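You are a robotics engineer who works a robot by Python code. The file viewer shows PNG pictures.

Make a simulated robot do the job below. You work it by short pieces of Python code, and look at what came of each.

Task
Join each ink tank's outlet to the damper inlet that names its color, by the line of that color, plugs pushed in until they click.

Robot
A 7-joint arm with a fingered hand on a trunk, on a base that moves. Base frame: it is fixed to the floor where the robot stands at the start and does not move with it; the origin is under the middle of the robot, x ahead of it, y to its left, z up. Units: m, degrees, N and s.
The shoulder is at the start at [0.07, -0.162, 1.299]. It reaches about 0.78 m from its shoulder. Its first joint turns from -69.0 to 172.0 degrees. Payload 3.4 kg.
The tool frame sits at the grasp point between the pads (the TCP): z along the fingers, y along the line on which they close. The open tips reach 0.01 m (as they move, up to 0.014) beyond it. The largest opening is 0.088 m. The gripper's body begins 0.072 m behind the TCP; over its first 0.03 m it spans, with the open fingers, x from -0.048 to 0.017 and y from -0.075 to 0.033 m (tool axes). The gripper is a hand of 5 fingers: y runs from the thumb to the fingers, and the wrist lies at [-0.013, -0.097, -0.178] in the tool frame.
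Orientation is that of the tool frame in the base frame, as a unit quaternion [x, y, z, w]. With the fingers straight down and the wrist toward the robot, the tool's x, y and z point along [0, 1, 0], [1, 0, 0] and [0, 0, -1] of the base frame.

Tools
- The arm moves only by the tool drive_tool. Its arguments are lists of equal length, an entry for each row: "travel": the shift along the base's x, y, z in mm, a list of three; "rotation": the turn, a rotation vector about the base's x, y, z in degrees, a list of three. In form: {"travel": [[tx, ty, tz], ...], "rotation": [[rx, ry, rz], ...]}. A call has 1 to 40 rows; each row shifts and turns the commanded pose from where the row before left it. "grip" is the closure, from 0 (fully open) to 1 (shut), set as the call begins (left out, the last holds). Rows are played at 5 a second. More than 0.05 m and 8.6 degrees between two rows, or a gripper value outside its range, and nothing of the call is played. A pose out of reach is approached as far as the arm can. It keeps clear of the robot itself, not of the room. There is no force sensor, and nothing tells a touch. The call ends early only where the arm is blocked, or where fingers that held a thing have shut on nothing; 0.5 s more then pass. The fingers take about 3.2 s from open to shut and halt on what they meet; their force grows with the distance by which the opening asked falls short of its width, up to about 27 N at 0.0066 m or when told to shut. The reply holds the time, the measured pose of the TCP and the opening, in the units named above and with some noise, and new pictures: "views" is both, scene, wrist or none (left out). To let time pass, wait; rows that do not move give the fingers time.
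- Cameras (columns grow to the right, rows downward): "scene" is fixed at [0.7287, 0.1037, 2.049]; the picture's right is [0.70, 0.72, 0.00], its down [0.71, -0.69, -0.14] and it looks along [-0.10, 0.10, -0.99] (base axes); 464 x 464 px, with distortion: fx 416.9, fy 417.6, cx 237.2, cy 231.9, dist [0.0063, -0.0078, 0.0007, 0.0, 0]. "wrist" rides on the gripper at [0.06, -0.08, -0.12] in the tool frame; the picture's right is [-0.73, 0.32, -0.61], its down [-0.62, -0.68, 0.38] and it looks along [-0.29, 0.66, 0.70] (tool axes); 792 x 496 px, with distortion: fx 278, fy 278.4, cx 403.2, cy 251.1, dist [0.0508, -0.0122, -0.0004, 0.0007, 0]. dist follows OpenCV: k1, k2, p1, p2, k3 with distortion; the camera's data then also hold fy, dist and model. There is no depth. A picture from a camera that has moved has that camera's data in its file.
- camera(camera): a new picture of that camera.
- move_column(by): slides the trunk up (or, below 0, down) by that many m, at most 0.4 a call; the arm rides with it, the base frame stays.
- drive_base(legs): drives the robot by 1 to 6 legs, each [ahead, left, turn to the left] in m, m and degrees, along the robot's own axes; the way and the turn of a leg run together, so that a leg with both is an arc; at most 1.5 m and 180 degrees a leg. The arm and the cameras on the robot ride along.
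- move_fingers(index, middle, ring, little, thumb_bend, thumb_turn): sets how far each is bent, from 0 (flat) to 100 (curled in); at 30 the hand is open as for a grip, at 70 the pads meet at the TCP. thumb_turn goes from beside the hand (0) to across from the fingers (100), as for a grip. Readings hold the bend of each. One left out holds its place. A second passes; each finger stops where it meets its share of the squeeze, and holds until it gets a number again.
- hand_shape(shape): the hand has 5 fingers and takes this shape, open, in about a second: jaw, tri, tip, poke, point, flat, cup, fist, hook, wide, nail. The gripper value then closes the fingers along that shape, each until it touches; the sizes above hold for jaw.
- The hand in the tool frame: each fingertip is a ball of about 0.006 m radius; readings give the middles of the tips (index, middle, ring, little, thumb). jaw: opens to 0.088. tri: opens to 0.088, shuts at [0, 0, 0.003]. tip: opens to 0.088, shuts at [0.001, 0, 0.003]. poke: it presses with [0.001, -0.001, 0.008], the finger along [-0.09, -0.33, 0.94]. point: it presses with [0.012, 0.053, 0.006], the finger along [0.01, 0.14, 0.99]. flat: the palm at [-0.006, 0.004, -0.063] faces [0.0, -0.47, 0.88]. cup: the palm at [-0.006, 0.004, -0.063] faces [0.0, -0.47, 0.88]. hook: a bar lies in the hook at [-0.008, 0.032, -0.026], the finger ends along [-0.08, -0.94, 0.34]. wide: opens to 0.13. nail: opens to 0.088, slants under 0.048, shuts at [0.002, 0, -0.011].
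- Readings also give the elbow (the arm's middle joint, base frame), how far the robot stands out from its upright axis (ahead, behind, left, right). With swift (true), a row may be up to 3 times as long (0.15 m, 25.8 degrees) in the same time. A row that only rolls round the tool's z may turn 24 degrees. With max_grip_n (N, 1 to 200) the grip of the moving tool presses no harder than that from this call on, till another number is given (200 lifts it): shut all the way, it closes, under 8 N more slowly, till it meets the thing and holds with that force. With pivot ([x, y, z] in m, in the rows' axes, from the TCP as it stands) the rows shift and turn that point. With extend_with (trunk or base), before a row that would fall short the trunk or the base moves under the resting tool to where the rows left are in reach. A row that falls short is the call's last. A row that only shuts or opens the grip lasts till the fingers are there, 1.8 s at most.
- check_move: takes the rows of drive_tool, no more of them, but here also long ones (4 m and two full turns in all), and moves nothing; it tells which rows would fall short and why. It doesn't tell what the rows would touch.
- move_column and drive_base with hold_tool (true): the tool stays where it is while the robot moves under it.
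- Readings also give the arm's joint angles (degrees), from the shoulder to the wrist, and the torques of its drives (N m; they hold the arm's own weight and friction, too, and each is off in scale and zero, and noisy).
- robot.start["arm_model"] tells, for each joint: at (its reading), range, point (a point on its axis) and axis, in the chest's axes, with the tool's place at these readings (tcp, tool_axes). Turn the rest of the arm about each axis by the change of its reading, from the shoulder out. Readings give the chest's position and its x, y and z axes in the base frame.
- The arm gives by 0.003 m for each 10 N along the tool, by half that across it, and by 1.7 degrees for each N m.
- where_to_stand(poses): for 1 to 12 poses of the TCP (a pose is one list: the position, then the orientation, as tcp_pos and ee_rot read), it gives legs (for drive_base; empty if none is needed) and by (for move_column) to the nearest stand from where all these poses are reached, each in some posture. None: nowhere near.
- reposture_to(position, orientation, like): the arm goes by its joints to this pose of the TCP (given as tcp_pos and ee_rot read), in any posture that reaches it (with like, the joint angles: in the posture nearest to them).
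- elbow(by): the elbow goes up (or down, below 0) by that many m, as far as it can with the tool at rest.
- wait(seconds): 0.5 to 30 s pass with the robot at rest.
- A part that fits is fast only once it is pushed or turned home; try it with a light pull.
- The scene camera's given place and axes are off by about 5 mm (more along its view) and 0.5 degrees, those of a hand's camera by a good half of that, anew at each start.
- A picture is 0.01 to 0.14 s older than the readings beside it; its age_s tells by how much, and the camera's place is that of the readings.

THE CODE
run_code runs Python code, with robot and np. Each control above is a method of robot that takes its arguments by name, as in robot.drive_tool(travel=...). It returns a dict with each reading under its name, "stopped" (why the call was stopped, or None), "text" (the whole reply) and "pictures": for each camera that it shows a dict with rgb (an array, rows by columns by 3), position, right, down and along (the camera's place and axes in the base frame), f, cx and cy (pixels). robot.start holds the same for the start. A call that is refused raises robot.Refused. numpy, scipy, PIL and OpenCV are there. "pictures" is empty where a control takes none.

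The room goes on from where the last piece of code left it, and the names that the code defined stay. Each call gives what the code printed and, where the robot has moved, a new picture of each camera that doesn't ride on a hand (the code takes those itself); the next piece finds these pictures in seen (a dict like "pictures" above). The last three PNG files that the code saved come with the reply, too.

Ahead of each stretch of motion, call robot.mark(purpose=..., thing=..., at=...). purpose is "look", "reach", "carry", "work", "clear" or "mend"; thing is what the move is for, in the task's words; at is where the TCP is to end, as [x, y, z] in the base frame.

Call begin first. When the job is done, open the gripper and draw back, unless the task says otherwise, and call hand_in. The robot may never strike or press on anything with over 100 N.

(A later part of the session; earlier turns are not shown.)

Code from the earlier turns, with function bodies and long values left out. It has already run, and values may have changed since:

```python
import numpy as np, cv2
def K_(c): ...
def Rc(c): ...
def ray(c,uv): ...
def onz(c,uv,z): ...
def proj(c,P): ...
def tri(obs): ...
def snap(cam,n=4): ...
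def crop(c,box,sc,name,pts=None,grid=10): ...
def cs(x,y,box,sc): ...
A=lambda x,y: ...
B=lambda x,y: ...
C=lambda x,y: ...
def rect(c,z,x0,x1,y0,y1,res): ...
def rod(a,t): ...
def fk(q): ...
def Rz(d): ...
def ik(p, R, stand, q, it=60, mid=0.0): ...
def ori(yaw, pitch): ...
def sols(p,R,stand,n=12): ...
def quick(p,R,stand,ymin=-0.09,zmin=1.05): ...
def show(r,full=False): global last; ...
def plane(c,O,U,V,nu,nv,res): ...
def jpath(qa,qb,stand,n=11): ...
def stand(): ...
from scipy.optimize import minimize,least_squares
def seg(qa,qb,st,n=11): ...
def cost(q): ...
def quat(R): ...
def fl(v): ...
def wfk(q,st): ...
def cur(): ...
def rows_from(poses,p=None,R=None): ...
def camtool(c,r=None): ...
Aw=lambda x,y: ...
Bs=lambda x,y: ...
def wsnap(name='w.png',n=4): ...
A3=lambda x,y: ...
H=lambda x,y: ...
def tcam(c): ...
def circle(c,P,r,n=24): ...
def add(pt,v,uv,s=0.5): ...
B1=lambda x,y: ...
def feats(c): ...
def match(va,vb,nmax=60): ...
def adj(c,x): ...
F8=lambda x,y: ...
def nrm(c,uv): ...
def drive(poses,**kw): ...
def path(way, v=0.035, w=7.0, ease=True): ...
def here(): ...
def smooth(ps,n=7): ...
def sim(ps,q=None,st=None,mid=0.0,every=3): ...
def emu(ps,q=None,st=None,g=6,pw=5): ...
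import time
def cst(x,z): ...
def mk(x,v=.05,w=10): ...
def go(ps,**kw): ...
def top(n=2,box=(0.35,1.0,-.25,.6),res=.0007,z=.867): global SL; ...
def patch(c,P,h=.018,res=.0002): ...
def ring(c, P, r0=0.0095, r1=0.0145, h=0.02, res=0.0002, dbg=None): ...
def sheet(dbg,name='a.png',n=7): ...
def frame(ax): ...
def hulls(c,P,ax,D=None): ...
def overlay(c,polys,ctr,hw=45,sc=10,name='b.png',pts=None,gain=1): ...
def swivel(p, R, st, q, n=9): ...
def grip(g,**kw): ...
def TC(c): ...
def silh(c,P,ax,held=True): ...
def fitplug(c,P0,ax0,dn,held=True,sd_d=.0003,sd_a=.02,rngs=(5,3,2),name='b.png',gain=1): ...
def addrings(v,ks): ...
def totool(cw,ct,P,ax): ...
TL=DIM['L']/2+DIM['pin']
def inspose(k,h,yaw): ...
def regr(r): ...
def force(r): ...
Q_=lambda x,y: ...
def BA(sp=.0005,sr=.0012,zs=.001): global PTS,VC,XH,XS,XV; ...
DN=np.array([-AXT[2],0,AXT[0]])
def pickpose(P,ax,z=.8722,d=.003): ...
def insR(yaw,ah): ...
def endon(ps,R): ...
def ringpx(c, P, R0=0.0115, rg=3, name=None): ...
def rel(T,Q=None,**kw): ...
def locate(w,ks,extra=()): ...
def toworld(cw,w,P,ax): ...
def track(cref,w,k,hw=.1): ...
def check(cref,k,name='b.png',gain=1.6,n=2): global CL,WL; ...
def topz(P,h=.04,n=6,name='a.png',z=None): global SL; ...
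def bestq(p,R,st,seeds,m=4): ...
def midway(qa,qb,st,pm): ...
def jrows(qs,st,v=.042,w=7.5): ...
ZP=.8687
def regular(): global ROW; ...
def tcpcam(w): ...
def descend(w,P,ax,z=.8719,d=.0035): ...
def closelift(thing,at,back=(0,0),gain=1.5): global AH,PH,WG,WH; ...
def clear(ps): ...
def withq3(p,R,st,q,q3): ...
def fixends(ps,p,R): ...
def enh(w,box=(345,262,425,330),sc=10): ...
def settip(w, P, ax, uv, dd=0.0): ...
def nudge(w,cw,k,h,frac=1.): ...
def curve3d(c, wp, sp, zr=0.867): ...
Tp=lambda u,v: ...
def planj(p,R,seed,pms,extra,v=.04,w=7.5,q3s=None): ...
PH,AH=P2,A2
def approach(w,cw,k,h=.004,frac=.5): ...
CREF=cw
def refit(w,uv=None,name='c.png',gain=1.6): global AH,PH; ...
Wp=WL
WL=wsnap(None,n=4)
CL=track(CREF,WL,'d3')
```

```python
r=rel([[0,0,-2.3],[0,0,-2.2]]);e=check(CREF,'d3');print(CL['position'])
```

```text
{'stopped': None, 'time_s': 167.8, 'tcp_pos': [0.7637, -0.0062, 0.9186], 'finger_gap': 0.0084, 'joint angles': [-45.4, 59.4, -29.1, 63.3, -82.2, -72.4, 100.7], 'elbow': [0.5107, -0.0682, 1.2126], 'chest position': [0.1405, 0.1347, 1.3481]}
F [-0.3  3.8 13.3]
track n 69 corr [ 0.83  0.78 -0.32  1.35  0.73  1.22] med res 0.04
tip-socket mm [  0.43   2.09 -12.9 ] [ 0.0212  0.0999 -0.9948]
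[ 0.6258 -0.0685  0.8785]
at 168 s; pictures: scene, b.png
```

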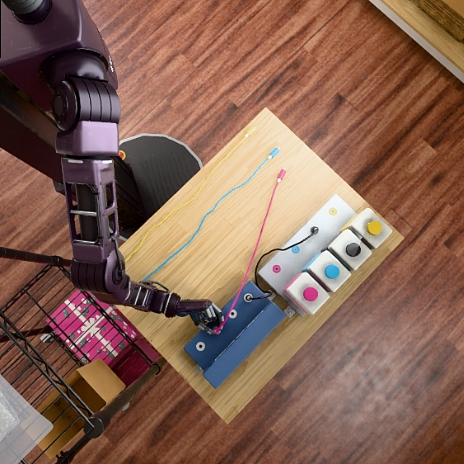

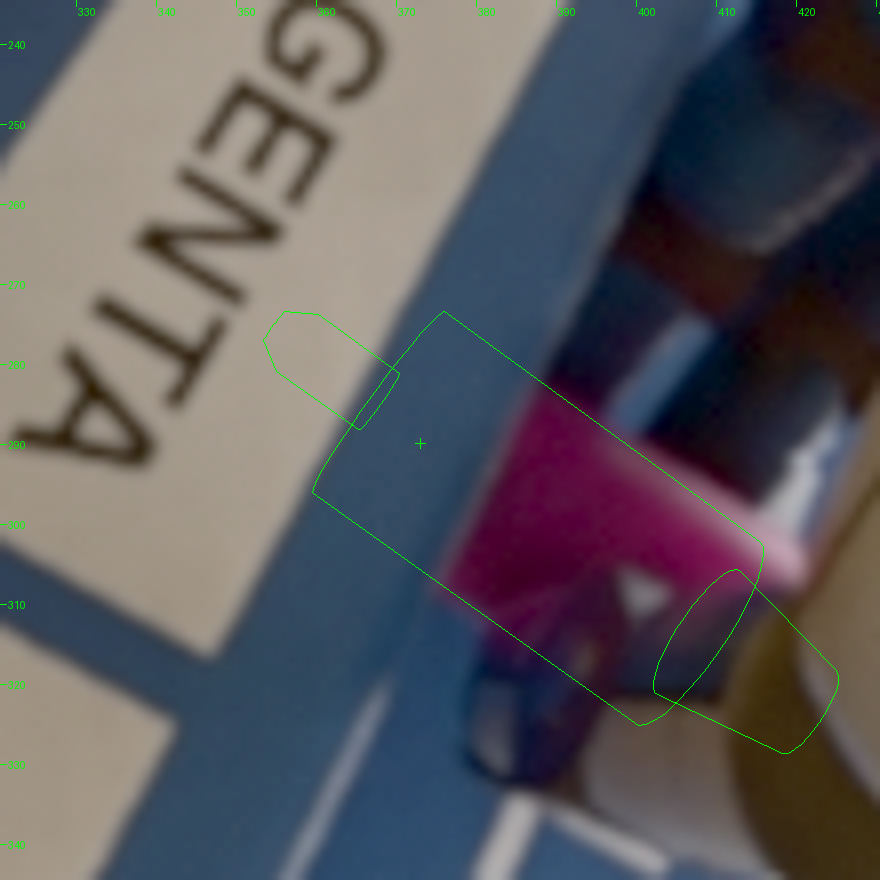

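```python
r=rel([[0,0,4.5],[0,0,3.5],[0,0,2]]);e=check(CREF,'d3')
```

```text
{'stopped': None, 'time_s': 168.9, 'tcp_pos': [0.7641, -0.0071, 0.9226], 'finger_gap': 0.0082, 'joint angles': [-48.2, 61.2, -28.2, 66.9, -80.3, -73.0, 99.4], 'elbow': [0.5125, -0.0668, 1.2228], 'chest position': [0.1437, 0.134, 1.3461]}
F [-1.2  1.6 -4.5]
track n 70 corr [ 0.14  0.36 -0.96  0.07  0.9   1.37] med res 0.04
tip-socket mm [-0.45  0.64 -8.93] [ 0.0094  0.0979 -0.9952]
at 169 s; pictures: scene, b.png
```

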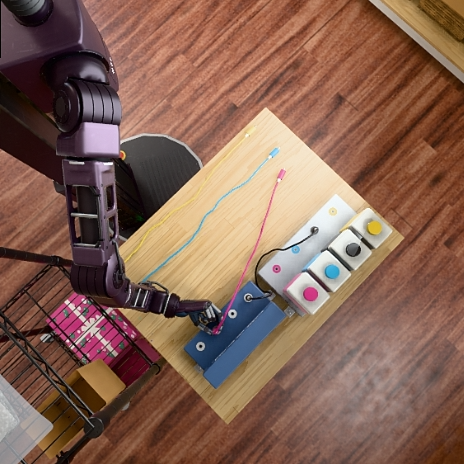

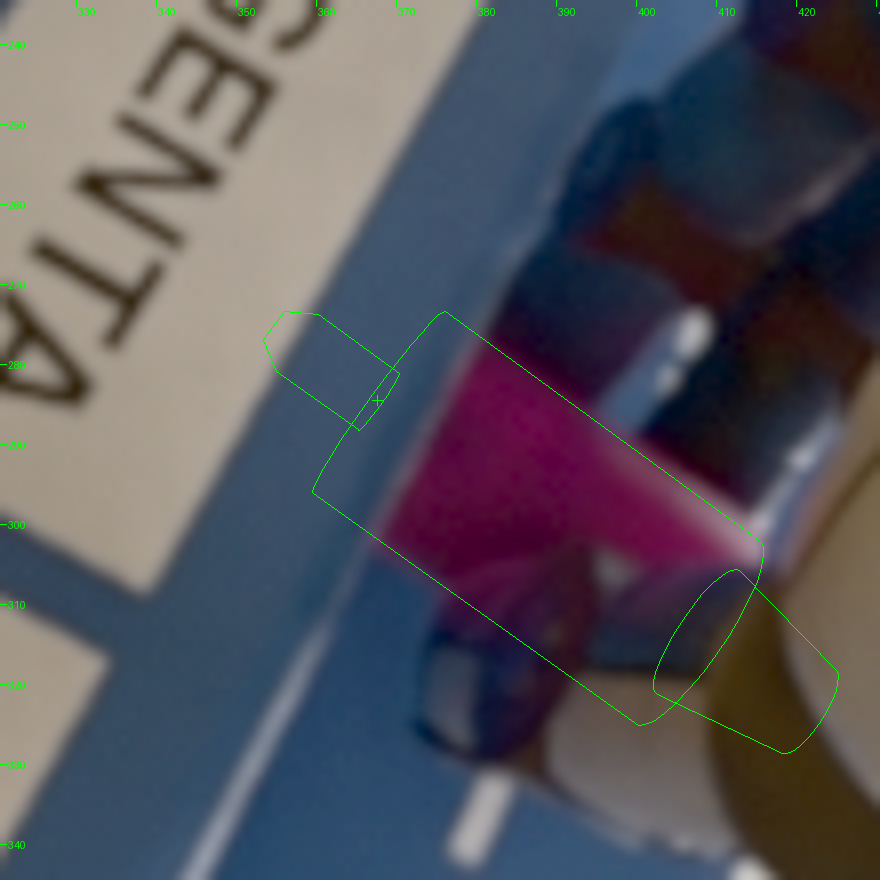

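```python
robot.mark(purpose='clear',thing='magenta line plug at the damper inlet',at=[.69,0.0,.96])
r=grip(.66)
h=here();print(h);b=-(Rz(h[3]-90)@[1,0,0])
ps=path([h,(h[0]+.024*b[0],h[1]+.024*b[1],h[2]+.012,h[3],h[4]+3),(.69,0.0,.96,h[3]+4,-62)],v=.025);print(clear(ps))
r=go(ps);w=wsnap();top()
```

```text
{'stopped': None, 'time_s': 170.3, 'tcp_pos': [0.7637, -0.0059, 0.9249], 'finger_gap': 0.0294, 'joint angles': [-48.3, 61.2, -28.2, 66.8, -80.3, -73.1, 99.5], 'elbow': [0.5148, -0.0675, 1.2195], 'chest position': [0.1435, 0.1326, 1.3465]}
[[0.0068, 0.0209, 0.0042], [-0.0077, 0.0205, 0.0032], [-0.0215, -0.0054, -0.0472], [-0.0304, -0.0082, -0.0531], [0.0004, -0.0217, 0.0028]] [-3.28, 7.79, 1.9, -0.59, 0.03, -0.62, -0.07]
(np.float64(0.7637), np.float64(-0.0059), np.float64(0.9249), np.float64(82.0591709126608), np.float64(-80.21753643331995))
[0.139 0.066]
{'stopped': None, 'time_s': 173.0, 'tcp_pos': [0.6908, -0.0, 0.9577], 'finger_gap': 0.0296, 'joint angles': [-66.5, 21.9, 39.1, 96.3, -163.8, -16.4, 143.3], 'elbow': [0.3334, -0.1482, 1.2146], 'chest position': [0.1423, 0.1328, 1.3483]}
at 173 s; pictures: scene, w.png, a.png
```

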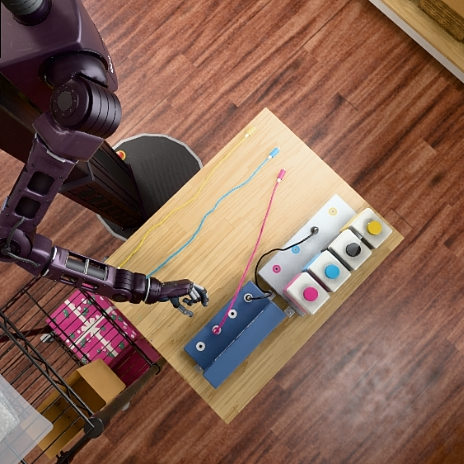

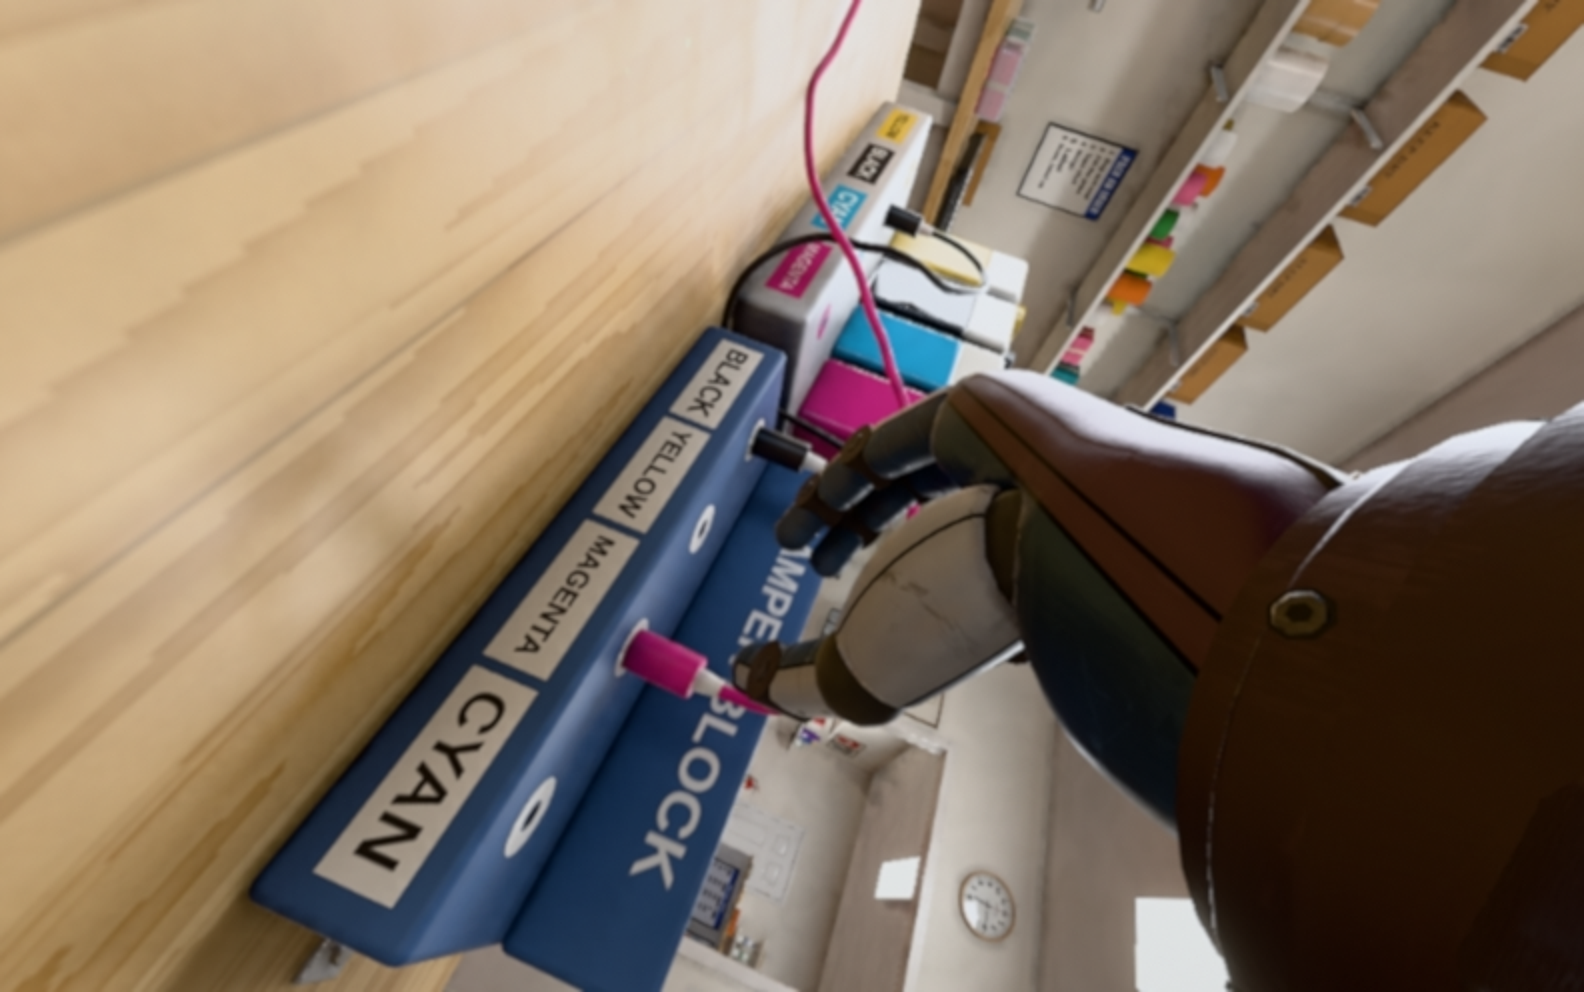

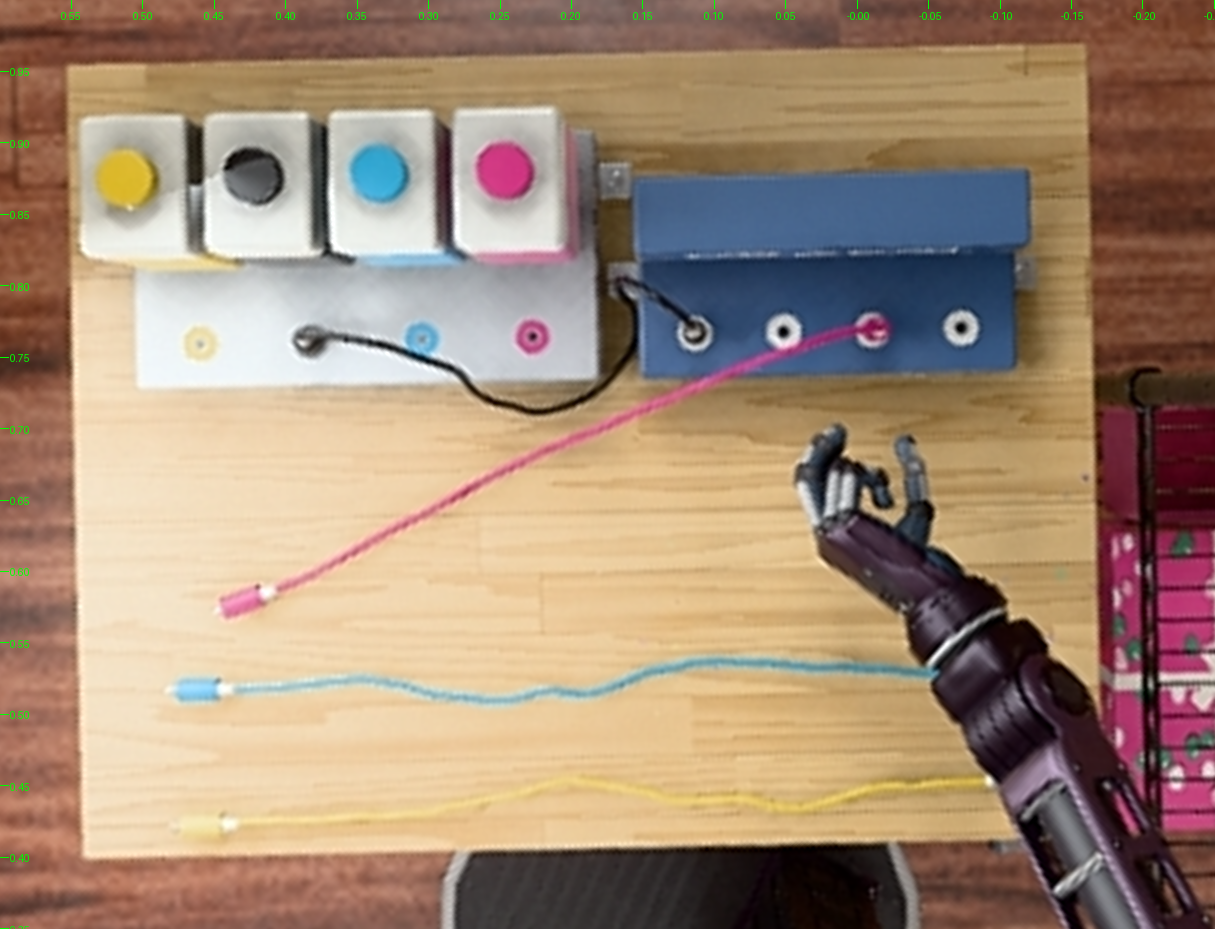

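```python
PM=np.array([.5793,.4313,ZP]);aM=np.array([np.cos(np.radians(110)),np.sin(np.radians(110)),0])
g=pickpose(PM,aM,z=.905,d=.0035);print(g);st=stand();print(st)
for dz in (0,.04,.07):
    s2=(st[0],st[1],st[2],st[3]+dz);print('dz',dz)
    for nm,(p,R),seed in (('pick',(np.array([g[0],g[1],.872]),ori(*g[3:])),[-3,20,-20,90,-16,-50,88]),('ins55',inspose('oM',-.015,55),[14,19,-26,53,-74,-57,35]),('ins80',inspose('oM',-.015,80),[14,19,-26,53,-74,-57,35])):
        q=bestq(p,R,s2,[seed]);print(nm,None if q is None else q.round(0))
h=here()
ps=path([h,(.62,.10,1.0,70,-45),(.565,.30,.99,38,-8),(g[0],g[1]-.01,.935,g[3],g[4]),g],v=.04,w=7.5)
print(len(ps),clear(ps));print(robot.check_move(**rows_from(ps+[(np.array([g[0],g[1],.872]),ori(*g[3:]))]))['text'])
```

```text
(np.float64(0.5814367631224258), np.float64(0.428353095970575), 0.905, np.float64(20.0), 10)
(0.1423, 0.1328, np.float64(65.70067254941203), 1.3483)
dz 0
pick [  5. -12.  30.  97. -15. -57.  18.]
ins55 [  11.  -10.   61.   81. -116.   -6.   15.]
ins80 [ -16.   10.   34.   85. -110.   -4.   40.]
dz 0.04
pick [  6. -12.  32.  88. -15. -49.  19.]
ins55 [   6.   -3.   51.   69. -126.  -18.   36.]
ins80 [ -17.   19.   19.   73. -114.  -20.   56.]
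dz 0.07
pick [ 14. -19.  50.  80. -14. -39.   1.]
ins55 [   5.    2.   43.   57. -128.  -27.   46.]
ins80 [ -12.   16.   23.   61. -141.  -22.   79.]
17 [0.177 0.079]
would fall short: row 1, 7, 8, 9, 10, 11, 12, 13, 14, 15, 16, 17, 18 (row 1: joint 1, 5 at its end (1 is at the shoulder); short by 0.007 m and 1.0 degrees; another posture of the arm reaches the last pose; with extend_with the robot looks for a place from which the rows are in reach)
fingertips at the last pose, as now bent (base frame): [[0.598, 0.442, 0.872], [0.603, 0.428, 0.87], [0.585, 0.398, 0.917], [0.588, 0.388, 0.92], [0.56, 0.42, 0.871]]
at 173 s; pictures: scene
```

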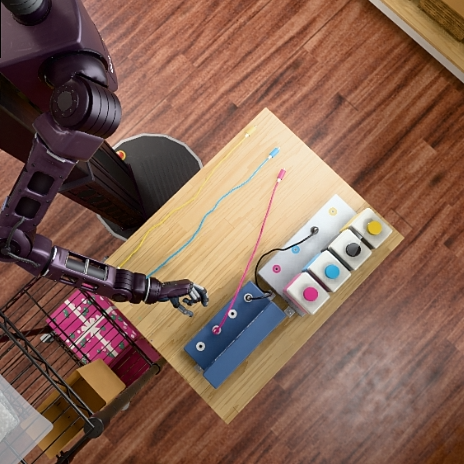

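```python
p,R=np.array(g[:3]),ori(*g[3:]);qn=np.array(last['joint angles'])
for q3 in (-20,0,15,30):
    qg=withq3(p,R,st,[5,0,0,97,-15,-57,50],q3);print(qg.round(0),[np.round(x,3) for x in seg(qn,qg,st)[:5]])
qg=withq3(p,R,st,[5,0,0,97,-15,-57,50],10);jpath(qn,qg,st)
```

```text
[  2.  35. -20. 104.   1. -72.  78.] [np.float64(0.502), np.float64(0.096), np.float64(0.0), np.float64(-0.15), np.float64(0.529)]
[ -2.  17.   0. 104.  -6. -71.  55.] [np.float64(0.498), np.float64(0.082), np.float64(0.007), np.float64(-0.15), np.float64(0.529)]
[  1.   1.  15. 104. -11. -68.  35.] [np.float64(0.499), np.float64(0.066), np.float64(0.018), np.float64(-0.15), np.float64(0.529)]
[  6. -13.  30. 104. -15. -64.  16.] [np.float64(0.51), np.float64(0.059), np.float64(0.026), np.float64(-0.15), np.float64(0.52)]
0.0 [ 0.69 -0.    0.96] E [ 0.34 -0.15  1.22] W [ 0.53 -0.09  1.05] z [ 0.9 -0.1 -0.5]
0.1 [0.7  0.04 0.97] E [ 0.33 -0.13  1.19] W [ 0.53 -0.05  1.03] z [ 0.9 -0.  -0.4]
0.2 [0.71 0.08 0.98] E [ 0.33 -0.11  1.16] W [ 0.53 -0.01  1.01] z [ 0.9 -0.  -0.4]
0.3 [0.71 0.1  0.99] E [ 0.33 -0.09  1.13] W [0.52 0.03 1.  ] z [ 0.9 -0.1 -0.4]
0.4 [0.72 0.12 0.98] E [ 0.33 -0.06  1.11] W [0.52 0.08 0.99] z [ 0.9 -0.1 -0.4]
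0.5 [0.72 0.14 0.97] E [ 0.34 -0.04  1.09] W [0.52 0.13 0.99] z [ 0.8 -0.2 -0.5]
0.6 [0.72 0.17 0.94] E [ 0.34 -0.    1.07] W [0.52 0.17 1.  ] z [ 0.7 -0.2 -0.7]
0.7 [0.7  0.22 0.92] E [0.35 0.03 1.06] W [0.52 0.22 1.01] z [ 0.6 -0.1 -0.8]
0.8 [0.67 0.28 0.9 ] E [0.35 0.07 1.05] W [0.52 0.27 1.02] z [ 0.4 -0.1 -0.9]
0.9 [0.63 0.35 0.89] E [0.36 0.1  1.04] W [0.51 0.31 1.05] z [ 0.2  0.1 -1. ]
1.0 [0.58 0.43 0.91] E [0.36 0.14 1.04] W [0.51 0.35 1.08] z [-0.1  0.2 -1. ]
at 173 s; pictures: none, as the robot has not moved
```

```python
ex=[(np.array([g[0],g[1],.872]),R)]
ps=planj(p,R,[5,0,0,97,-15,-57,50],[(.64,.20,1.07),(.62,.18,1.10),(.66,.25,1.08),(.6,.2,1.05)],ex,.04,7.5,[10,0,-15,22])
if ps:
    for x,Q in ps: print(x.round(3),Q[:,2].round(2),Q[:,0].round(2))
```

```text
[ -1.   6.  10. 104. -10. -69.  41.] [-47.   5.  38. 128. -88.  -4.  92.] 21 [0.175 0.077] box [0.581 0.01  0.905] [0.686 0.428 1.078] camz 0.964 would fall short: row 10, 11, 12, 13, 14, 15, 16, 17, 18, 19, 20, 21 (row 10: the arm would meet the robot's body; short by 0.017 m and 7.0 degrees; another posture of the arm reaches the last pose; with extend_with the robot looks for a place from which the rows are in reach)
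[ -1.   6.  10. 104. -10. -69.  41.] [-51.  -0.  40. 135. -88.  -4.  92.] 22 [0.176 0.076] box [0.581 0.01  0.905] [0.685 0.428 1.103] camz 0.965 would fall short: row 8 (row 8: the arm would meet the robot's body; short by 0.019 m and 5.0 degrees; another posture of the arm reaches the last pose; with extend_with the robot looks for a place from which the rows are in reach)
[ -1.   6.  10. 104. -10. -69.  41.] [-40.  11.  35. 125. -87.  -4.  93.] 22 [0.172 0.078] box [0.581 0.012 0.905] [0.691 0.428 1.09 ] camz 0.963 would fall short: row 14, 15, 16, 17, 18, 19, 20, 21, 22 (row 14: the arm would meet the robot's body; short by 0.012 m and 4.0 degrees; another posture of the arm reaches the last pose; with extend_with the robot looks for a place from which the rows are in reach)
[ -1.   6.  10. 104. -10. -69.  41.] [-53.   2.  33. 131. -87.  -4.  93.] 21 [0.175 0.076] box [0.581 0.009 0.905] [0.684 0.428 1.052] camz 0.964 would fall short: row 9 (row 9: the arm would meet the robot's body; short by 0.02 m and 6.0 degrees; another posture of the arm reaches the last pose; with extend_with the robot looks for a place from which the rows are in reach)
[ -2.  17.   0. 104.  -6. -71.  55.] [-50.   9.  38. 128. -86.  -4.  99.] 22 [0.174 0.075] box [0.581 0.009 0.905] [0.686 0.428 1.075] camz 0.964 would fall short: row 12, 13, 14, 15, 16, 17, 18, 19, 20, 21, 22 (row 12: the arm would meet the robot's body; short by 0.02 m and 7.0 degrees; another posture of the arm reaches the last pose; with extend_with the robot looks for a place from which the rows are in reach)
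[ -2.  17.   0. 104.  -6. -71.  55.] [-54.   3.  41. 135. -86.  -4.  99.] 22 [0.174 0.075] box [0.581 0.009 0.905] [0.685 0.428 1.102] camz 0.965 every row is in reach
[0.685 0.009 0.963] [ 0.88 -0.07 -0.48] [-0.47  0.07 -0.88]
[0.675 0.027 0.974] [ 0.87 -0.06 -0.49] [-0.48  0.16 -0.86]
[0.66  0.055 0.993] [ 0.85 -0.03 -0.52] [-0.49  0.28 -0.82]
[0.646 0.083 1.013] [ 0.84  0.02 -0.54] [-0.51  0.39 -0.77]
[0.635 0.109 1.034] [ 0.83  0.08 -0.55] [-0.52  0.49 -0.7 ]
[0.627 0.132 1.055] [ 0.82  0.14 -0.55] [-0.53  0.58 -0.63]
[0.621 0.153 1.074] [ 0.81  0.21 -0.55] [-0.53  0.65 -0.54]
[0.619 0.17  1.09 ] [ 0.79  0.27 -0.54] [-0.54  0.72 -0.44]
[0.621 0.185 1.1  ] [ 0.77  0.33 -0.54] [-0.55  0.77 -0.32]
[0.628 0.199 1.102] [ 0.76  0.38 -0.53] [-0.55  0.81 -0.2 ]
[0.636 0.213 1.098] [ 0.74  0.41 -0.53] [-0.52  0.85 -0.08]
[0.644 0.23  1.087] [ 0.72  0.42 -0.55] [-0.49  0.87  0.04]
[0.651 0.25  1.07 ] [ 0.68  0.44 -0.59] [-0.44  0.89  0.14]
[0.654 0.274 1.048] [ 0.62  0.45 -0.64] [-0.39  0.89  0.23]
[0.653 0.302 1.023] [ 0.54  0.45 -0.71] [-0.35  0.89  0.3 ]
[0.646 0.331 0.998] [ 0.45  0.44 -0.78] [-0.31  0.89  0.33]
[0.636 0.359 0.974] [ 0.34  0.42 -0.84] [-0.29  0.9   0.34]
[0.623 0.384 0.952] [ 0.23  0.39 -0.89] [-0.28  0.91  0.32]
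[0.608 0.404 0.933] [ 0.12  0.33 -0.94] [-0.29  0.91  0.28]
[0.594 0.419 0.918] [ 0.03  0.25 -0.97] [-0.31  0.92  0.23]
[0.585 0.426 0.909] [-0.03  0.19 -0.98] [-0.33  0.92  0.19]
[0.581 0.428 0.905] [-0.06  0.16 -0.98] [-0.34  0.93  0.17]
at 173 s; pictures: scene
```

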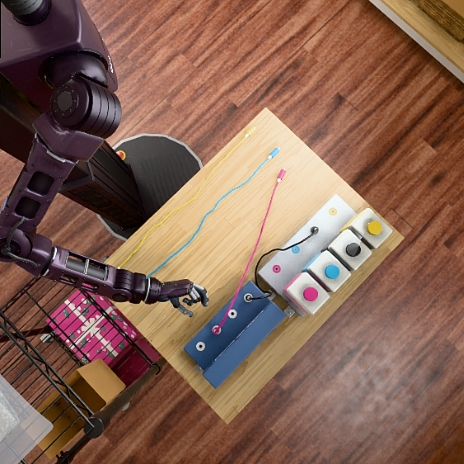

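```python
gc=pickpose([.517,.461,ZP],[0,1,0],z=.905,d=.0035)
for dz in (0,.03,.05):
    s2=(st[0],st[1],st[2],st[3]+dz)
    for q3 in (-20,0,20): print(dz,withq3(np.array(gc[:3]),ori(*gc[3:]),s2,[5,0,0,97,-15,-57,50],q3).round(0),withq3(*inspose('oC',-.015,60),s2,[14,19,-26,53,-74,-57,35],q3).round(0))
for q3 in (-10,0):
  for pm in [(.62,.18,1.10),(.64,.2,1.10),(.66,.2,1.12),(.63,.17,1.08)]:
    planj(p,R,[5,0,0,97,-15,-57,50],[pm],ex,.04,7.5,[q3])
```

```text
0 [  6.  15. -20. 102. -20. -90.  88.] [  1.  35. -20.  76. -53. -65.  23.]
0 [  2.  -5.   0. 102. -34. -80.  67.] [ -2.  22.   0.  76. -66. -52.  14.]
0 [  6. -24.  20. 102. -44. -65.  49.] [  1.   8.  20.  76. -79. -36.   7.]
0.03 [  5.  14. -20.  96. -22. -85.  90.] [  3.  31. -20.  66. -59. -61.  28.]
0.03 [  2.  -4.   0.  96. -35. -74.  71.] [  1.  20.   0.  66. -73. -49.  22.]
0.03 [  5. -22.  20.  96. -44. -61.  54.] [  3.   8.  20.  66. -90. -36.  19.]
0.05 [  5.  13. -20.  91. -23. -81.  91.] [  5.  28. -20.  58. -64. -59.  33.]
0.05 [  2.  -4.   0.  91. -35. -71.  73.] [  4.  19.   0.  58. -79. -48.  29.]
0.05 [  5. -21.  20.  91. -45. -58.  57.] [  5.   9.  20.  58. -99. -36.  29.]
[ -1.  27. -10. 104.  -2. -72.  67.] [-56.   5.  41. 135. -84.  -5. 105.] 23 [0.173 0.074] box [0.581 0.008 0.905] [0.686 0.429 1.101] camz 0.965 would fall short: row 11, 12, 13, 14, 15, 16, 17, 18, 19, 20, 21, 22, 23 (row 11: the arm would meet the robot's body; short by 0.007 m and 3.0 degrees; another posture of the arm reaches the last pose; with extend_with the robot looks for a place from which the rows are in reach)
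[ -1.  27. -10. 104.  -2. -72.  67.] [-52.   9.  40. 131. -84.  -5. 105.] 23 [0.173 0.075] box [0.581 0.008 0.905] [0.687 0.429 1.105] camz 0.965 would fall short: row 13, 14, 15, 16, 17, 18, 19, 20, 21, 22, 23 (row 13: the arm would meet the robot's body; short by 0.023 m and 7.0 degrees; another posture of the arm reaches the last pose; with extend_with the robot looks for a place from which the rows are in reach)
[ -1.  27. -10. 104.  -2. -72.  67.] [-48.  10.  43. 130. -84.  -5. 105.] 24 [0.171 0.075] box [0.581 0.008 0.905] [0.689 0.43  1.126] camz 0.966 would fall short: row 17, 18, 19, 20, 21, 22, 23, 24 (row 17: the arm would meet the robot's body; short by 0.04 m and 7.0 degrees; another posture of the arm reaches the last pose; with extend_with the robot looks for a place from which the rows are in reach)
[ -1.  27. -10. 104.  -2. -72.  67.] [-56.   7.  41. 131. -84.  -5. 105.] 23 [0.173 0.073] box [0.581 0.006 0.905] [0.687 0.428 1.081] camz 0.964 would fall short: row 12, 13, 14, 15, 16, 17, 18, 19, 20, 21, 22, 23 (row 12: the arm would meet the robot's body; short by 0.018 m and 6.0 degrees; another posture of the arm reaches the last pose; with extend_with the robot looks for a place from which the rows are in reach)
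[ -2.  17.   0. 104.  -6. -71.  55.] [-54.   3.  41. 135. -86.  -4.  99.] 22 [0.174 0.075] box [0.581 0.009 0.905] [0.685 0.428 1.102] camz 0.965 every row is in reach
[ -2.  17.   0. 104.  -6. -71.  55.] [-50.   7.  40. 132. -86.  -4.  99.] 22 [0.174 0.076] box [0.581 0.01  0.905] [0.686 0.428 1.106] camz 0.965 would fall short: row 11, 12, 13, 14, 15, 16, 17, 18, 19, 20, 21, 22 (row 11: the arm would meet the robot's body; short by 0.008 m and 4.0 degrees; another posture of the arm reaches the last pose; with extend_with the robot looks for a place from which the rows are in reach)
[ -2.  17.   0. 104.  -6. -71.  55.] [-47.   8.  43. 131. -86.  -4.  99.] 23 [0.172 0.076] box [0.581 0.01  0.905] [0.689 0.428 1.126] camz 0.966 would fall short: row 12, 13, 14, 15, 16, 17, 18, 19, 20, 21, 22, 23 (row 12: the arm would meet the robot's body; short by 0.017 m and 7.0 degrees; another posture of the arm reaches the last pose; with extend_with the robot looks for a place from which the rows are in reach)
[ -2.  17.   0. 104.  -6. -71.  55.] [-54.   4.  41. 131. -86.  -4.  99.] 22 [0.174 0.074] box [0.581 0.007 0.905] [0.686 0.428 1.082] camz 0.965 would fall short: row 10, 11, 12, 13, 14, 15, 16, 17, 18, 19, 20, 21, 22 (row 10: the arm would meet the robot's body; short by 0.008 m and 4.0 degrees; another posture of the arm reaches the last pose; with extend_with the robot looks for a place from which the rows are in reach)
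at 173 s; pictures: scene
```

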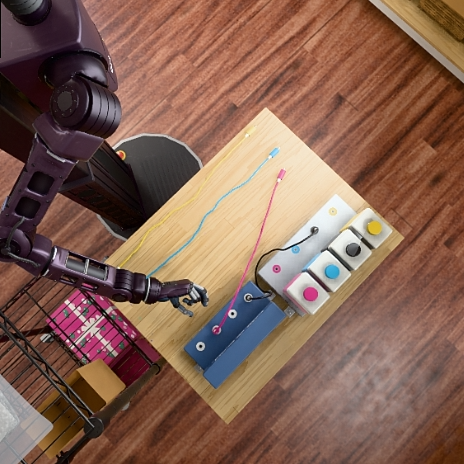

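```python
for e in [(.575,.38,1.0,28,-5),(.56,.36,1.03,30,-15),(.55,.33,1.05,35,-25)]:
    qg=withq3(np.array(e[:3]),ori(*e[3:]),st,[5,0,0,97,-15,-57,50],-12);print(e,qg.round(0));jpath(qn,qg,st,9)
```

```text
(0.575, 0.38, 1.0, 28, -5) [  2.  38. -12. 125.   4. -99.  57.]
0.0 [ 0.69 -0.    0.96] E [ 0.34 -0.15  1.22] W [ 0.53 -0.09  1.05] z [ 0.9 -0.1 -0.5]
0.1 [0.7  0.1  0.99] E [ 0.35 -0.13  1.18] W [ 0.54 -0.02  1.03] z [ 0.9  0.1 -0.4]
0.2 [0.71 0.17 1.04] E [ 0.37 -0.1   1.15] W [0.54 0.05 1.03] z [ 0.9  0.2 -0.3]
0.4 [0.72 0.2  1.07] E [ 0.39 -0.07  1.13] W [0.54 0.12 1.03] z [ 1.   0.2 -0.3]
0.5 [0.73 0.23 1.07] E [ 0.41 -0.04  1.11] W [0.54 0.18 1.05] z [ 0.9  0.1 -0.4]
0.6 [0.73 0.26 1.05] E [ 0.44 -0.01  1.1 ] W [0.53 0.23 1.08] z [ 0.8  0.1 -0.6]
0.8 [0.7  0.31 1.02] E [0.46 0.02 1.09] W [0.52 0.28 1.11] z [ 0.6  0.1 -0.8]
0.9 [0.65 0.35 1.  ] E [0.48 0.06 1.09] W [0.5  0.31 1.14] z [ 0.3  0.  -1. ]
1.0 [0.57 0.38 1.  ] E [0.5  0.09 1.1 ] W [0.49 0.34 1.18] z [ 0.  -0.1 -1. ]
(0.56, 0.36, 1.03, 30, -15) [   4.   32.  -12.  131.   -5. -113.   44.]
0.0 [ 0.69 -0.    0.96] E [ 0.34 -0.15  1.22] W [ 0.53 -0.09  1.05] z [ 0.9 -0.1 -0.5]
0.1 [0.7  0.11 1.  ] E [ 0.35 -0.13  1.18] W [ 0.54 -0.01  1.03] z [ 0.9  0.2 -0.3]
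0.2 [0.7  0.17 1.06] E [ 0.37 -0.1   1.15] W [0.54 0.06 1.03] z [ 1.   0.2 -0.2]
0.4 [0.72 0.2  1.09] E [ 0.38 -0.07  1.12] W [0.53 0.13 1.04] z [ 1.   0.1 -0.1]
0.5 [0.72 0.21 1.1 ] E [ 0.4  -0.04  1.1 ] W [0.52 0.19 1.06] z [ 1.  -0.1 -0.3]
0.6 [0.72 0.24 1.07] E [ 0.42 -0.    1.09] W [0.51 0.25 1.09] z [ 0.8 -0.1 -0.5]
0.8 [0.68 0.29 1.05] E [0.44 0.04 1.08] W [0.5  0.29 1.13] z [ 0.6 -0.1 -0.8]
0.9 [0.63 0.33 1.03] E [0.46 0.07 1.08] W [0.48 0.32 1.17] z [ 0.3 -0.1 -0.9]
1.0 [0.56 0.36 1.03] E [0.48 0.11 1.09] W [0.46 0.34 1.21] z [ 0.1 -0.2 -1. ]
(0.55, 0.33, 1.05, 35, -25) [   2.   29.  -12.  138.  -15. -120.   29.]
0.0 [ 0.69 -0.    0.96] E [ 0.34 -0.15  1.22] W [ 0.53 -0.09  1.05] z [ 0.9 -0.1 -0.5]
0.1 [0.69 0.11 1.01] E [ 0.35 -0.13  1.18] W [ 0.53 -0.01  1.03] z [ 0.9  0.2 -0.3]
0.2 [0.7  0.17 1.07] E [ 0.36 -0.1   1.15] W [0.53 0.06 1.03] z [ 1.   0.2 -0.1]
0.4 [0.7  0.19 1.11] E [ 0.38 -0.07  1.12] W [0.52 0.13 1.04] z [ 1.  0. -0.]
0.5 [0.71 0.2  1.12] E [ 0.39 -0.04  1.1 ] W [0.51 0.19 1.06] z [ 1.  -0.2 -0.2]
0.6 [0.7  0.22 1.1 ] E [ 0.41 -0.    1.08] W [0.5  0.24 1.1 ] z [ 0.9 -0.2 -0.5]
0.8 [0.67 0.26 1.07] E [0.43 0.03 1.08] W [0.48 0.28 1.14] z [ 0.6 -0.3 -0.7]
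0.9 [0.61 0.3  1.05] E [0.45 0.07 1.07] W [0.46 0.31 1.18] z [ 0.4 -0.3 -0.9]
1.0 [0.55 0.33 1.05] E [0.47 0.11 1.08] W [0.43 0.33 1.22] z [ 0.2 -0.3 -0.9]
at 173 s; pictures: none, as the robot has not moved
```

```python
cw=adj(w,XH)
curve3d(cw,[H(856,0),H(838,45),H(815,80),H(808,130),H(815,190),H(845,245),H(880,335),H(902,400),H(912,512),H(880,660),H(790,715),H(722,692)],[Tp(*x) for x in [(400,527),(450,499),(500,473),(550,450),(600,428),(650,408),(700,385),(750,360),(800,340)]])
for dz in (0.03,.05):
  s2=(st[0],st[1],st[2],st[3]+dz)
  for q3 in (-20,-35):
    qg=withq3(p+[0,0,.015],R,s2,[5,0,0,97,-15,-57,50],q3);print(qg.round(0));jpath(qn,qg,s2,9)
```

```text
[0.631 0.32  0.866] 5.8
[0.651 0.285 0.865] 0.4
[0.669 0.25  0.868] 0.3
[0.686 0.213 0.888] 0.3
[0.702 0.176 0.929] 0.4
[0.716 0.142 0.959] 0.3
[0.73  0.109 0.98 ] 0.5
[0.746 0.078 0.994] 0.7
[0.758 0.047 0.999] 0.4
[  2.  34. -20. 101.  -1. -69.  78.]
0.0 [ 0.69 -0.    0.99] E [ 0.34 -0.15  1.25] W [ 0.53 -0.09  1.08] z [ 0.9 -0.1 -0.5]
0.1 [0.69 0.08 0.99] E [ 0.35 -0.13  1.21] W [ 0.53 -0.03  1.05] z [ 0.9  0.1 -0.5]
0.2 [0.7  0.15 1.  ] E [ 0.37 -0.1   1.18] W [0.53 0.03 1.03] z [ 0.9  0.2 -0.5]
0.4 [0.71 0.2  1.  ] E [ 0.39 -0.07  1.15] W [0.53 0.1  1.02] z [ 0.8  0.2 -0.5]
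0.5 [0.71 0.24 0.99] E [ 0.4  -0.04  1.13] W [0.53 0.16 1.02] z [ 0.8  0.2 -0.6]
0.6 [0.71 0.29 0.97] E [ 0.42 -0.01  1.12] W [0.53 0.22 1.03] z [ 0.7  0.2 -0.7]
0.8 [0.68 0.34 0.95] E [0.44 0.03 1.11] W [0.52 0.27 1.05] z [ 0.5  0.2 -0.9]
0.9 [0.64 0.39 0.93] E [0.46 0.06 1.11] W [0.51 0.31 1.07] z [ 0.2  0.2 -0.9]
1.0 [0.58 0.43 0.92] E [0.48 0.09 1.12] W [0.51 0.35 1.09] z [-0.1  0.2 -1. ]
[  8.  44. -35. 101.   3. -69.  92.]
0.0 [ 0.69 -0.    0.99] E [ 0.34 -0.15  1.25] W [ 0.53 -0.09  1.08] z [ 0.9 -0.1 -0.5]
0.1 [0.69 0.1  0.98] E [ 0.36 -0.13  1.21] W [ 0.54 -0.02  1.05] z [ 0.8  0.1 -0.5]
0.2 [0.69 0.18 0.99] E [ 0.38 -0.1   1.18] W [0.54 0.05 1.03] z [ 0.8  0.2 -0.5]
0.4 [0.7  0.24 0.99] E [ 0.41 -0.07  1.15] W [0.53 0.12 1.02] z [ 0.8  0.3 -0.6]
0.5 [0.7  0.29 0.99] E [ 0.43 -0.03  1.14] W [0.53 0.18 1.02] z [ 0.7  0.4 -0.6]
0.6 [0.69 0.34 0.97] E [0.45 0.   1.13] W [0.52 0.24 1.03] z [ 0.6  0.4 -0.7]
0.8 [0.66 0.38 0.95] E [0.48 0.04 1.13] W [0.52 0.29 1.05] z [ 0.4  0.4 -0.8]
0.9 [0.63 0.41 0.93] E [0.5  0.07 1.14] W [0.51 0.32 1.07] z [ 0.2  0.3 -0.9]
1.0 [0.58 0.43 0.92] E [0.53 0.1  1.15] W [0.51 0.35 1.09] z [-0.1  0.2 -1. ]
[  1.  32. -20.  97.  -2. -66.  78.]
0.0 [ 0.69 -0.    1.01] E [ 0.34 -0.15  1.27] W [ 0.53 -0.09  1.1 ] z [ 0.9 -0.1 -0.5]
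0.1 [0.69 0.08 1.  ] E [ 0.35 -0.13  1.23] W [ 0.53 -0.03  1.07] z [ 0.9  0.1 -0.5]
0.2 [0.7  0.14 1.01] E [ 0.36 -0.1   1.2 ] W [0.53 0.03 1.05] z [ 0.9  0.1 -0.5]
0.4 [0.71 0.19 1.  ] E [ 0.38 -0.07  1.17] W [0.53 0.09 1.03] z [ 0.8  0.2 -0.5]
0.5 [0.71 0.23 0.99] E [ 0.4  -0.04  1.15] W [0.53 0.15 1.03] z [ 0.8  0.2 -0.6]
0.6 [0.7  0.28 0.97] E [ 0.42 -0.01  1.14] W [0.52 0.21 1.04] z [ 0.6  0.2 -0.7]
0.8 [0.68 0.33 0.95] E [0.44 0.03 1.13] W [0.52 0.26 1.05] z [ 0.5  0.2 -0.9]
0.9 [0.64 0.38 0.93] E [0.46 0.06 1.13] W [0.51 0.31 1.07] z [ 0.2  0.2 -1. ]
1.0 [0.58 0.43 0.92] E [0.47 0.1  1.13] W [0.51 0.35 1.09] z [-0.1  0.2 -1. ]
[  8.  42. -35.  97.   1. -66.  91.]
0.0 [ 0.69 -0.    1.01] E [ 0.34 -0.15  1.27] W [ 0.53 -0.09  1.1 ] z [ 0.9 -0.1 -0.5]
0.1 [0.69 0.09 1.  ] E [ 0.36 -0.13  1.23] W [ 0.53 -0.02  1.07] z [ 0.8  0.1 -0.5]
0.2 [0.69 0.17 1.  ] E [ 0.38 -0.1   1.2 ] W [0.53 0.05 1.04] z [ 0.8  0.2 -0.5]
0.4 [0.69 0.23 1.  ] E [ 0.4  -0.07  1.17] W [0.53 0.11 1.03] z [ 0.8  0.3 -0.6]
0.5 [0.69 0.28 0.99] E [ 0.42 -0.03  1.16] W [0.53 0.18 1.03] z [ 0.7  0.3 -0.6]
0.6 [0.68 0.33 0.97] E [0.45 0.   1.15] W [0.52 0.23 1.04] z [ 0.6  0.4 -0.7]
0.8 [0.66 0.38 0.95] E [0.47 0.04 1.14] W [0.51 0.28 1.06] z [ 0.4  0.4 -0.9]
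0.9 [0.62 0.41 0.93] E [0.49 0.07 1.15] W [0.51 0.32 1.07] z [ 0.2  0.3 -0.9]
1.0 [0.58 0.43 0.92] E [0.52 0.1  1.16] W [0.51 0.35 1.09] z [-0.1  0.2 -1. ]
at 173 s; pictures: none, as the robot has not moved
```

```python
pi_,Ri_=inspose('oM',.04,92)
pc_=endon(path([(g[0]+.003,g[1]-.01,.906,20,10),(.62,.385,.935,36,-15),(.70,.29,.97,68,-56),(*pi_,92,-80)],v=.03,w=6.5),Ri_)
for dz in (0,.03):
    s2=(st[0],st[1],st[2],st[3]+dz);q=np.array([2,35,-20,104,1,-72,78.]);print(dz,len(pc_))
    for x,Q in pc_[::3]: q=withq3(x,Q,s2,q,-20);print(q.round(0))
for q3 in (-28,):
    qg=withq3(p+[0,0,.0],R,st,[5,0,0,97,-15,-57,50],q3);print(qg.round(0));jpath(qn,qg,st,13)
```

```text
0 20
[  1.  38. -20. 105.   2. -73.  77.]
[  5.  39. -20. 106.   3. -82.  60.]
[  5.  41. -20. 108.  -1. -87.  42.]
[ -1.  46. -20. 111.  -8. -84.  30.]
[-11.  54. -20. 113. -18. -75.  26.]
[-24.  63. -20. 109. -35. -63.  35.]
[-34.  68. -20.  98. -61. -55.  54.]
0.03 20
[  1.  35. -20.  99.  -1. -68.  76.]
[  4.  36. -20. 101.  -0. -77.  59.]
[  3.  38. -20. 102.  -5. -82.  43.]
[ -2.  42. -20. 106. -12. -80.  30.]
[-11.  50. -20. 107. -22. -71.  26.]
[-22.  57. -20. 102. -40. -58.  34.]
[-29.  60. -20.  91. -68. -50.  55.]
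[  5.  41. -28. 104.   3. -72.  86.]
0.0 [ 0.69 -0.    0.96] E [ 0.34 -0.15  1.22] W [ 0.53 -0.09  1.05] z [ 0.9 -0.1 -0.5]
0.1 [0.69 0.06 0.96] E [ 0.35 -0.14  1.19] W [ 0.54 -0.04  1.03] z [ 0.9  0.1 -0.5]
0.2 [0.69 0.12 0.96] E [ 0.36 -0.12  1.17] W [0.54 0.   1.01] z [ 0.9  0.2 -0.5]
0.2 [0.7  0.17 0.97] E [ 0.38 -0.1   1.15] W [0.54 0.05 1.  ] z [ 0.8  0.2 -0.5]
0.3 [0.7  0.21 0.98] E [ 0.39 -0.08  1.13] W [0.54 0.09 1.  ] z [ 0.8  0.3 -0.5]
0.4 [0.71 0.24 0.98] E [ 0.41 -0.06  1.12] W [0.53 0.14 1.  ] z [ 0.8  0.3 -0.5]
0.5 [0.71 0.27 0.97] E [ 0.42 -0.04  1.11] W [0.53 0.18 1.  ] z [ 0.7  0.3 -0.6]
0.6 [0.7  0.31 0.96] E [ 0.44 -0.01  1.1 ] W [0.53 0.21 1.01] z [ 0.7  0.3 -0.7]
0.7 [0.69 0.34 0.95] E [0.45 0.01 1.1 ] W [0.52 0.25 1.02] z [ 0.6  0.3 -0.8]
0.8 [0.68 0.37 0.93] E [0.47 0.03 1.1 ] W [0.52 0.28 1.03] z [ 0.4  0.3 -0.8]
0.8 [0.65 0.39 0.92] E [0.48 0.05 1.1 ] W [0.52 0.31 1.05] z [ 0.3  0.3 -0.9]
0.9 [0.62 0.42 0.91] E [0.5  0.07 1.1 ] W [0.51 0.33 1.06] z [ 0.1  0.3 -1. ]
1.0 [0.58 0.43 0.91] E [0.51 0.09 1.11] W [0.51 0.35 1.08] z [-0.1  0.2 -1. ]
at 173 s; pictures: none, as the robot has not moved
```

```python
def elb(q,s): return (Rz(s[2])@fk(q)[2][3]+[s[0],s[1],s[3]]).round(2)
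for dz in (0,.04):
    s2=(st[0],st[1],st[2],st[3]+dz);print(dz)
    for nm,(x,Q),seed in [('C2',(np.array([.529,-.109,.872]),ori(180,10)),[2,85,-95,60,-23,58,-4]),('Y2',(np.array([.455,-.11,.872]),ori(182,10)),[2,85,-95,60,-23,58,-4]),
        ('d4',inspose('d4',-.015,62),[-40,65,-35,70,-75,-72,90]),('d2',inspose('d2',-.015,82),[-40,65,-30,70,-75,-72,90]),
        ('CL',(np.array([.545,.345,.905]),ori(28,10)),[2,35,-20,104,1,-72,78]),('YL',(np.array([.48,.39,.905]),ori(35,10)),[2,35,-20,104,1,-72,78]),
        ('oC',inspose('oC',-.015,85),[-10,40,-20,70,-70,-55,50]),('oY',inspose('oY',-.015,80),[10,20,-20,50,-70,-55,40])]:
        q=withq3(x,Q,s2,seed,seed[2]);print(' ',nm,q.round(0),elb(q,s2),np.linalg.norm(wfk(q,s2)[0]-x).round(3))
```

```text
0
  C2 [ -5.  86. -95.  80. -21.  38.  -3.] [ 0.59 -0.    1.3 ] 0.0
  Y2 [-10.  86. -95.  95. -27.  22.   1.] [ 0.59 -0.01  1.3 ] 0.0
  d4 [-45.  64. -35.  71. -54. -74.  89.] [ 0.53 -0.06  1.23] 0.0
  d2 [-42.  64. -30.  76. -73. -68.  82.] [ 0.53 -0.06  1.22] 0.0
  CL [-16.  48. -20. 119.  -0. -65.  86.] [0.51 0.01 1.14] 0.0
  YL [-13.  32. -20. 120.  -5. -70.  69.] [0.45 0.04 1.08] 0.0
  oC [-12.  45. -20.  81. -66. -45.  38.] [0.5  0.02 1.12] 0.0
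  oY [ 16.  25. -20.  59. -67. -42.  22.] [0.47 0.17 1.08] 0.0
0.04
  C2 [ -5.  78. -95.  70. -20.  41.  -3.] [ 0.58 -0.    1.3 ] 0.0
  Y2 [ -9.  78. -95.  86. -26.  24.   1.] [ 0.58 -0.01  1.3 ] 0.0
  d4 [-36.  55. -35.  57. -62. -67.  91.] [ 0.5  -0.06  1.22] 0.0
  d2 [-34.  55. -30.  63. -82. -62.  87.] [ 0.51 -0.05  1.22] 0.0
  CL [-16.  42. -20. 111.  -4. -59.  84.] [0.49 0.01 1.16] 0.0
  YL [-13.  28. -20. 112.  -9. -62.  69.] [0.43 0.04 1.11] 0.0
  oC [ -8.  39. -20.  69. -78. -41.  48.] [0.48 0.05 1.14] 0.0
  oY [ 21.  20. -20.  41. -85. -39.  40.] [0.46 0.21 1.12] 0.0
at 173 s; pictures: none, as the robot has not moved
```

```python
robot.mark(purpose='reach',thing='free plug of the magenta line',at=fl([g[0],g[1],.872]))
r=robot.move_column(by=.04);show(r);st=stand()
qg=withq3(p,R,st,[5,30,0,97,-5,-67,80],-25);print(qg)
r=robot.reposture_to(position=fl(p),orientation=fl(quat(R)),like=fl(qg));show(r)
w=wsnap();PM2,aM2=fitplug(adj(w,XH),PM,aM,(0,0,-1));top()
```

```text
{'stopped': None, 'time_s': 174.1, 'tcp_pos': [0.6898, -0.001, 0.9973], 'finger_gap': 0.0296, 'joint angles': [-66.4, 22.0, 39.0, 96.2, -163.6, -16.5, 143.2], 'elbow': [0.3351, -0.1481, 1.2571], 'chest position': [0.142, 0.1329, 1.3878]}
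[  3.1768  35.1474 -25.      95.8064  -1.4778 -64.9236  82.6825]
{'stopped': None, 'time_s': 177.7, 'tcp_pos': [0.5825, 0.4286, 0.9053], 'finger_gap': 0.0296, 'joint angles': [3.1, 36.0, -25.5, 96.5, -1.0, -65.1, 83.3], 'elbow': [0.4904, 0.0992, 1.13], 'chest position': [0.1426, 0.1346, 1.3858]}
plug [0.5796 0.4291 0.8687] axis [-0.3363  0.9417  0.0013] tip [0.5718 0.4507 0.8687] bias [ 0.46 -0.46] cost 14.3
at 178 s; pictures: scene, w.png, b.png, a.png
```

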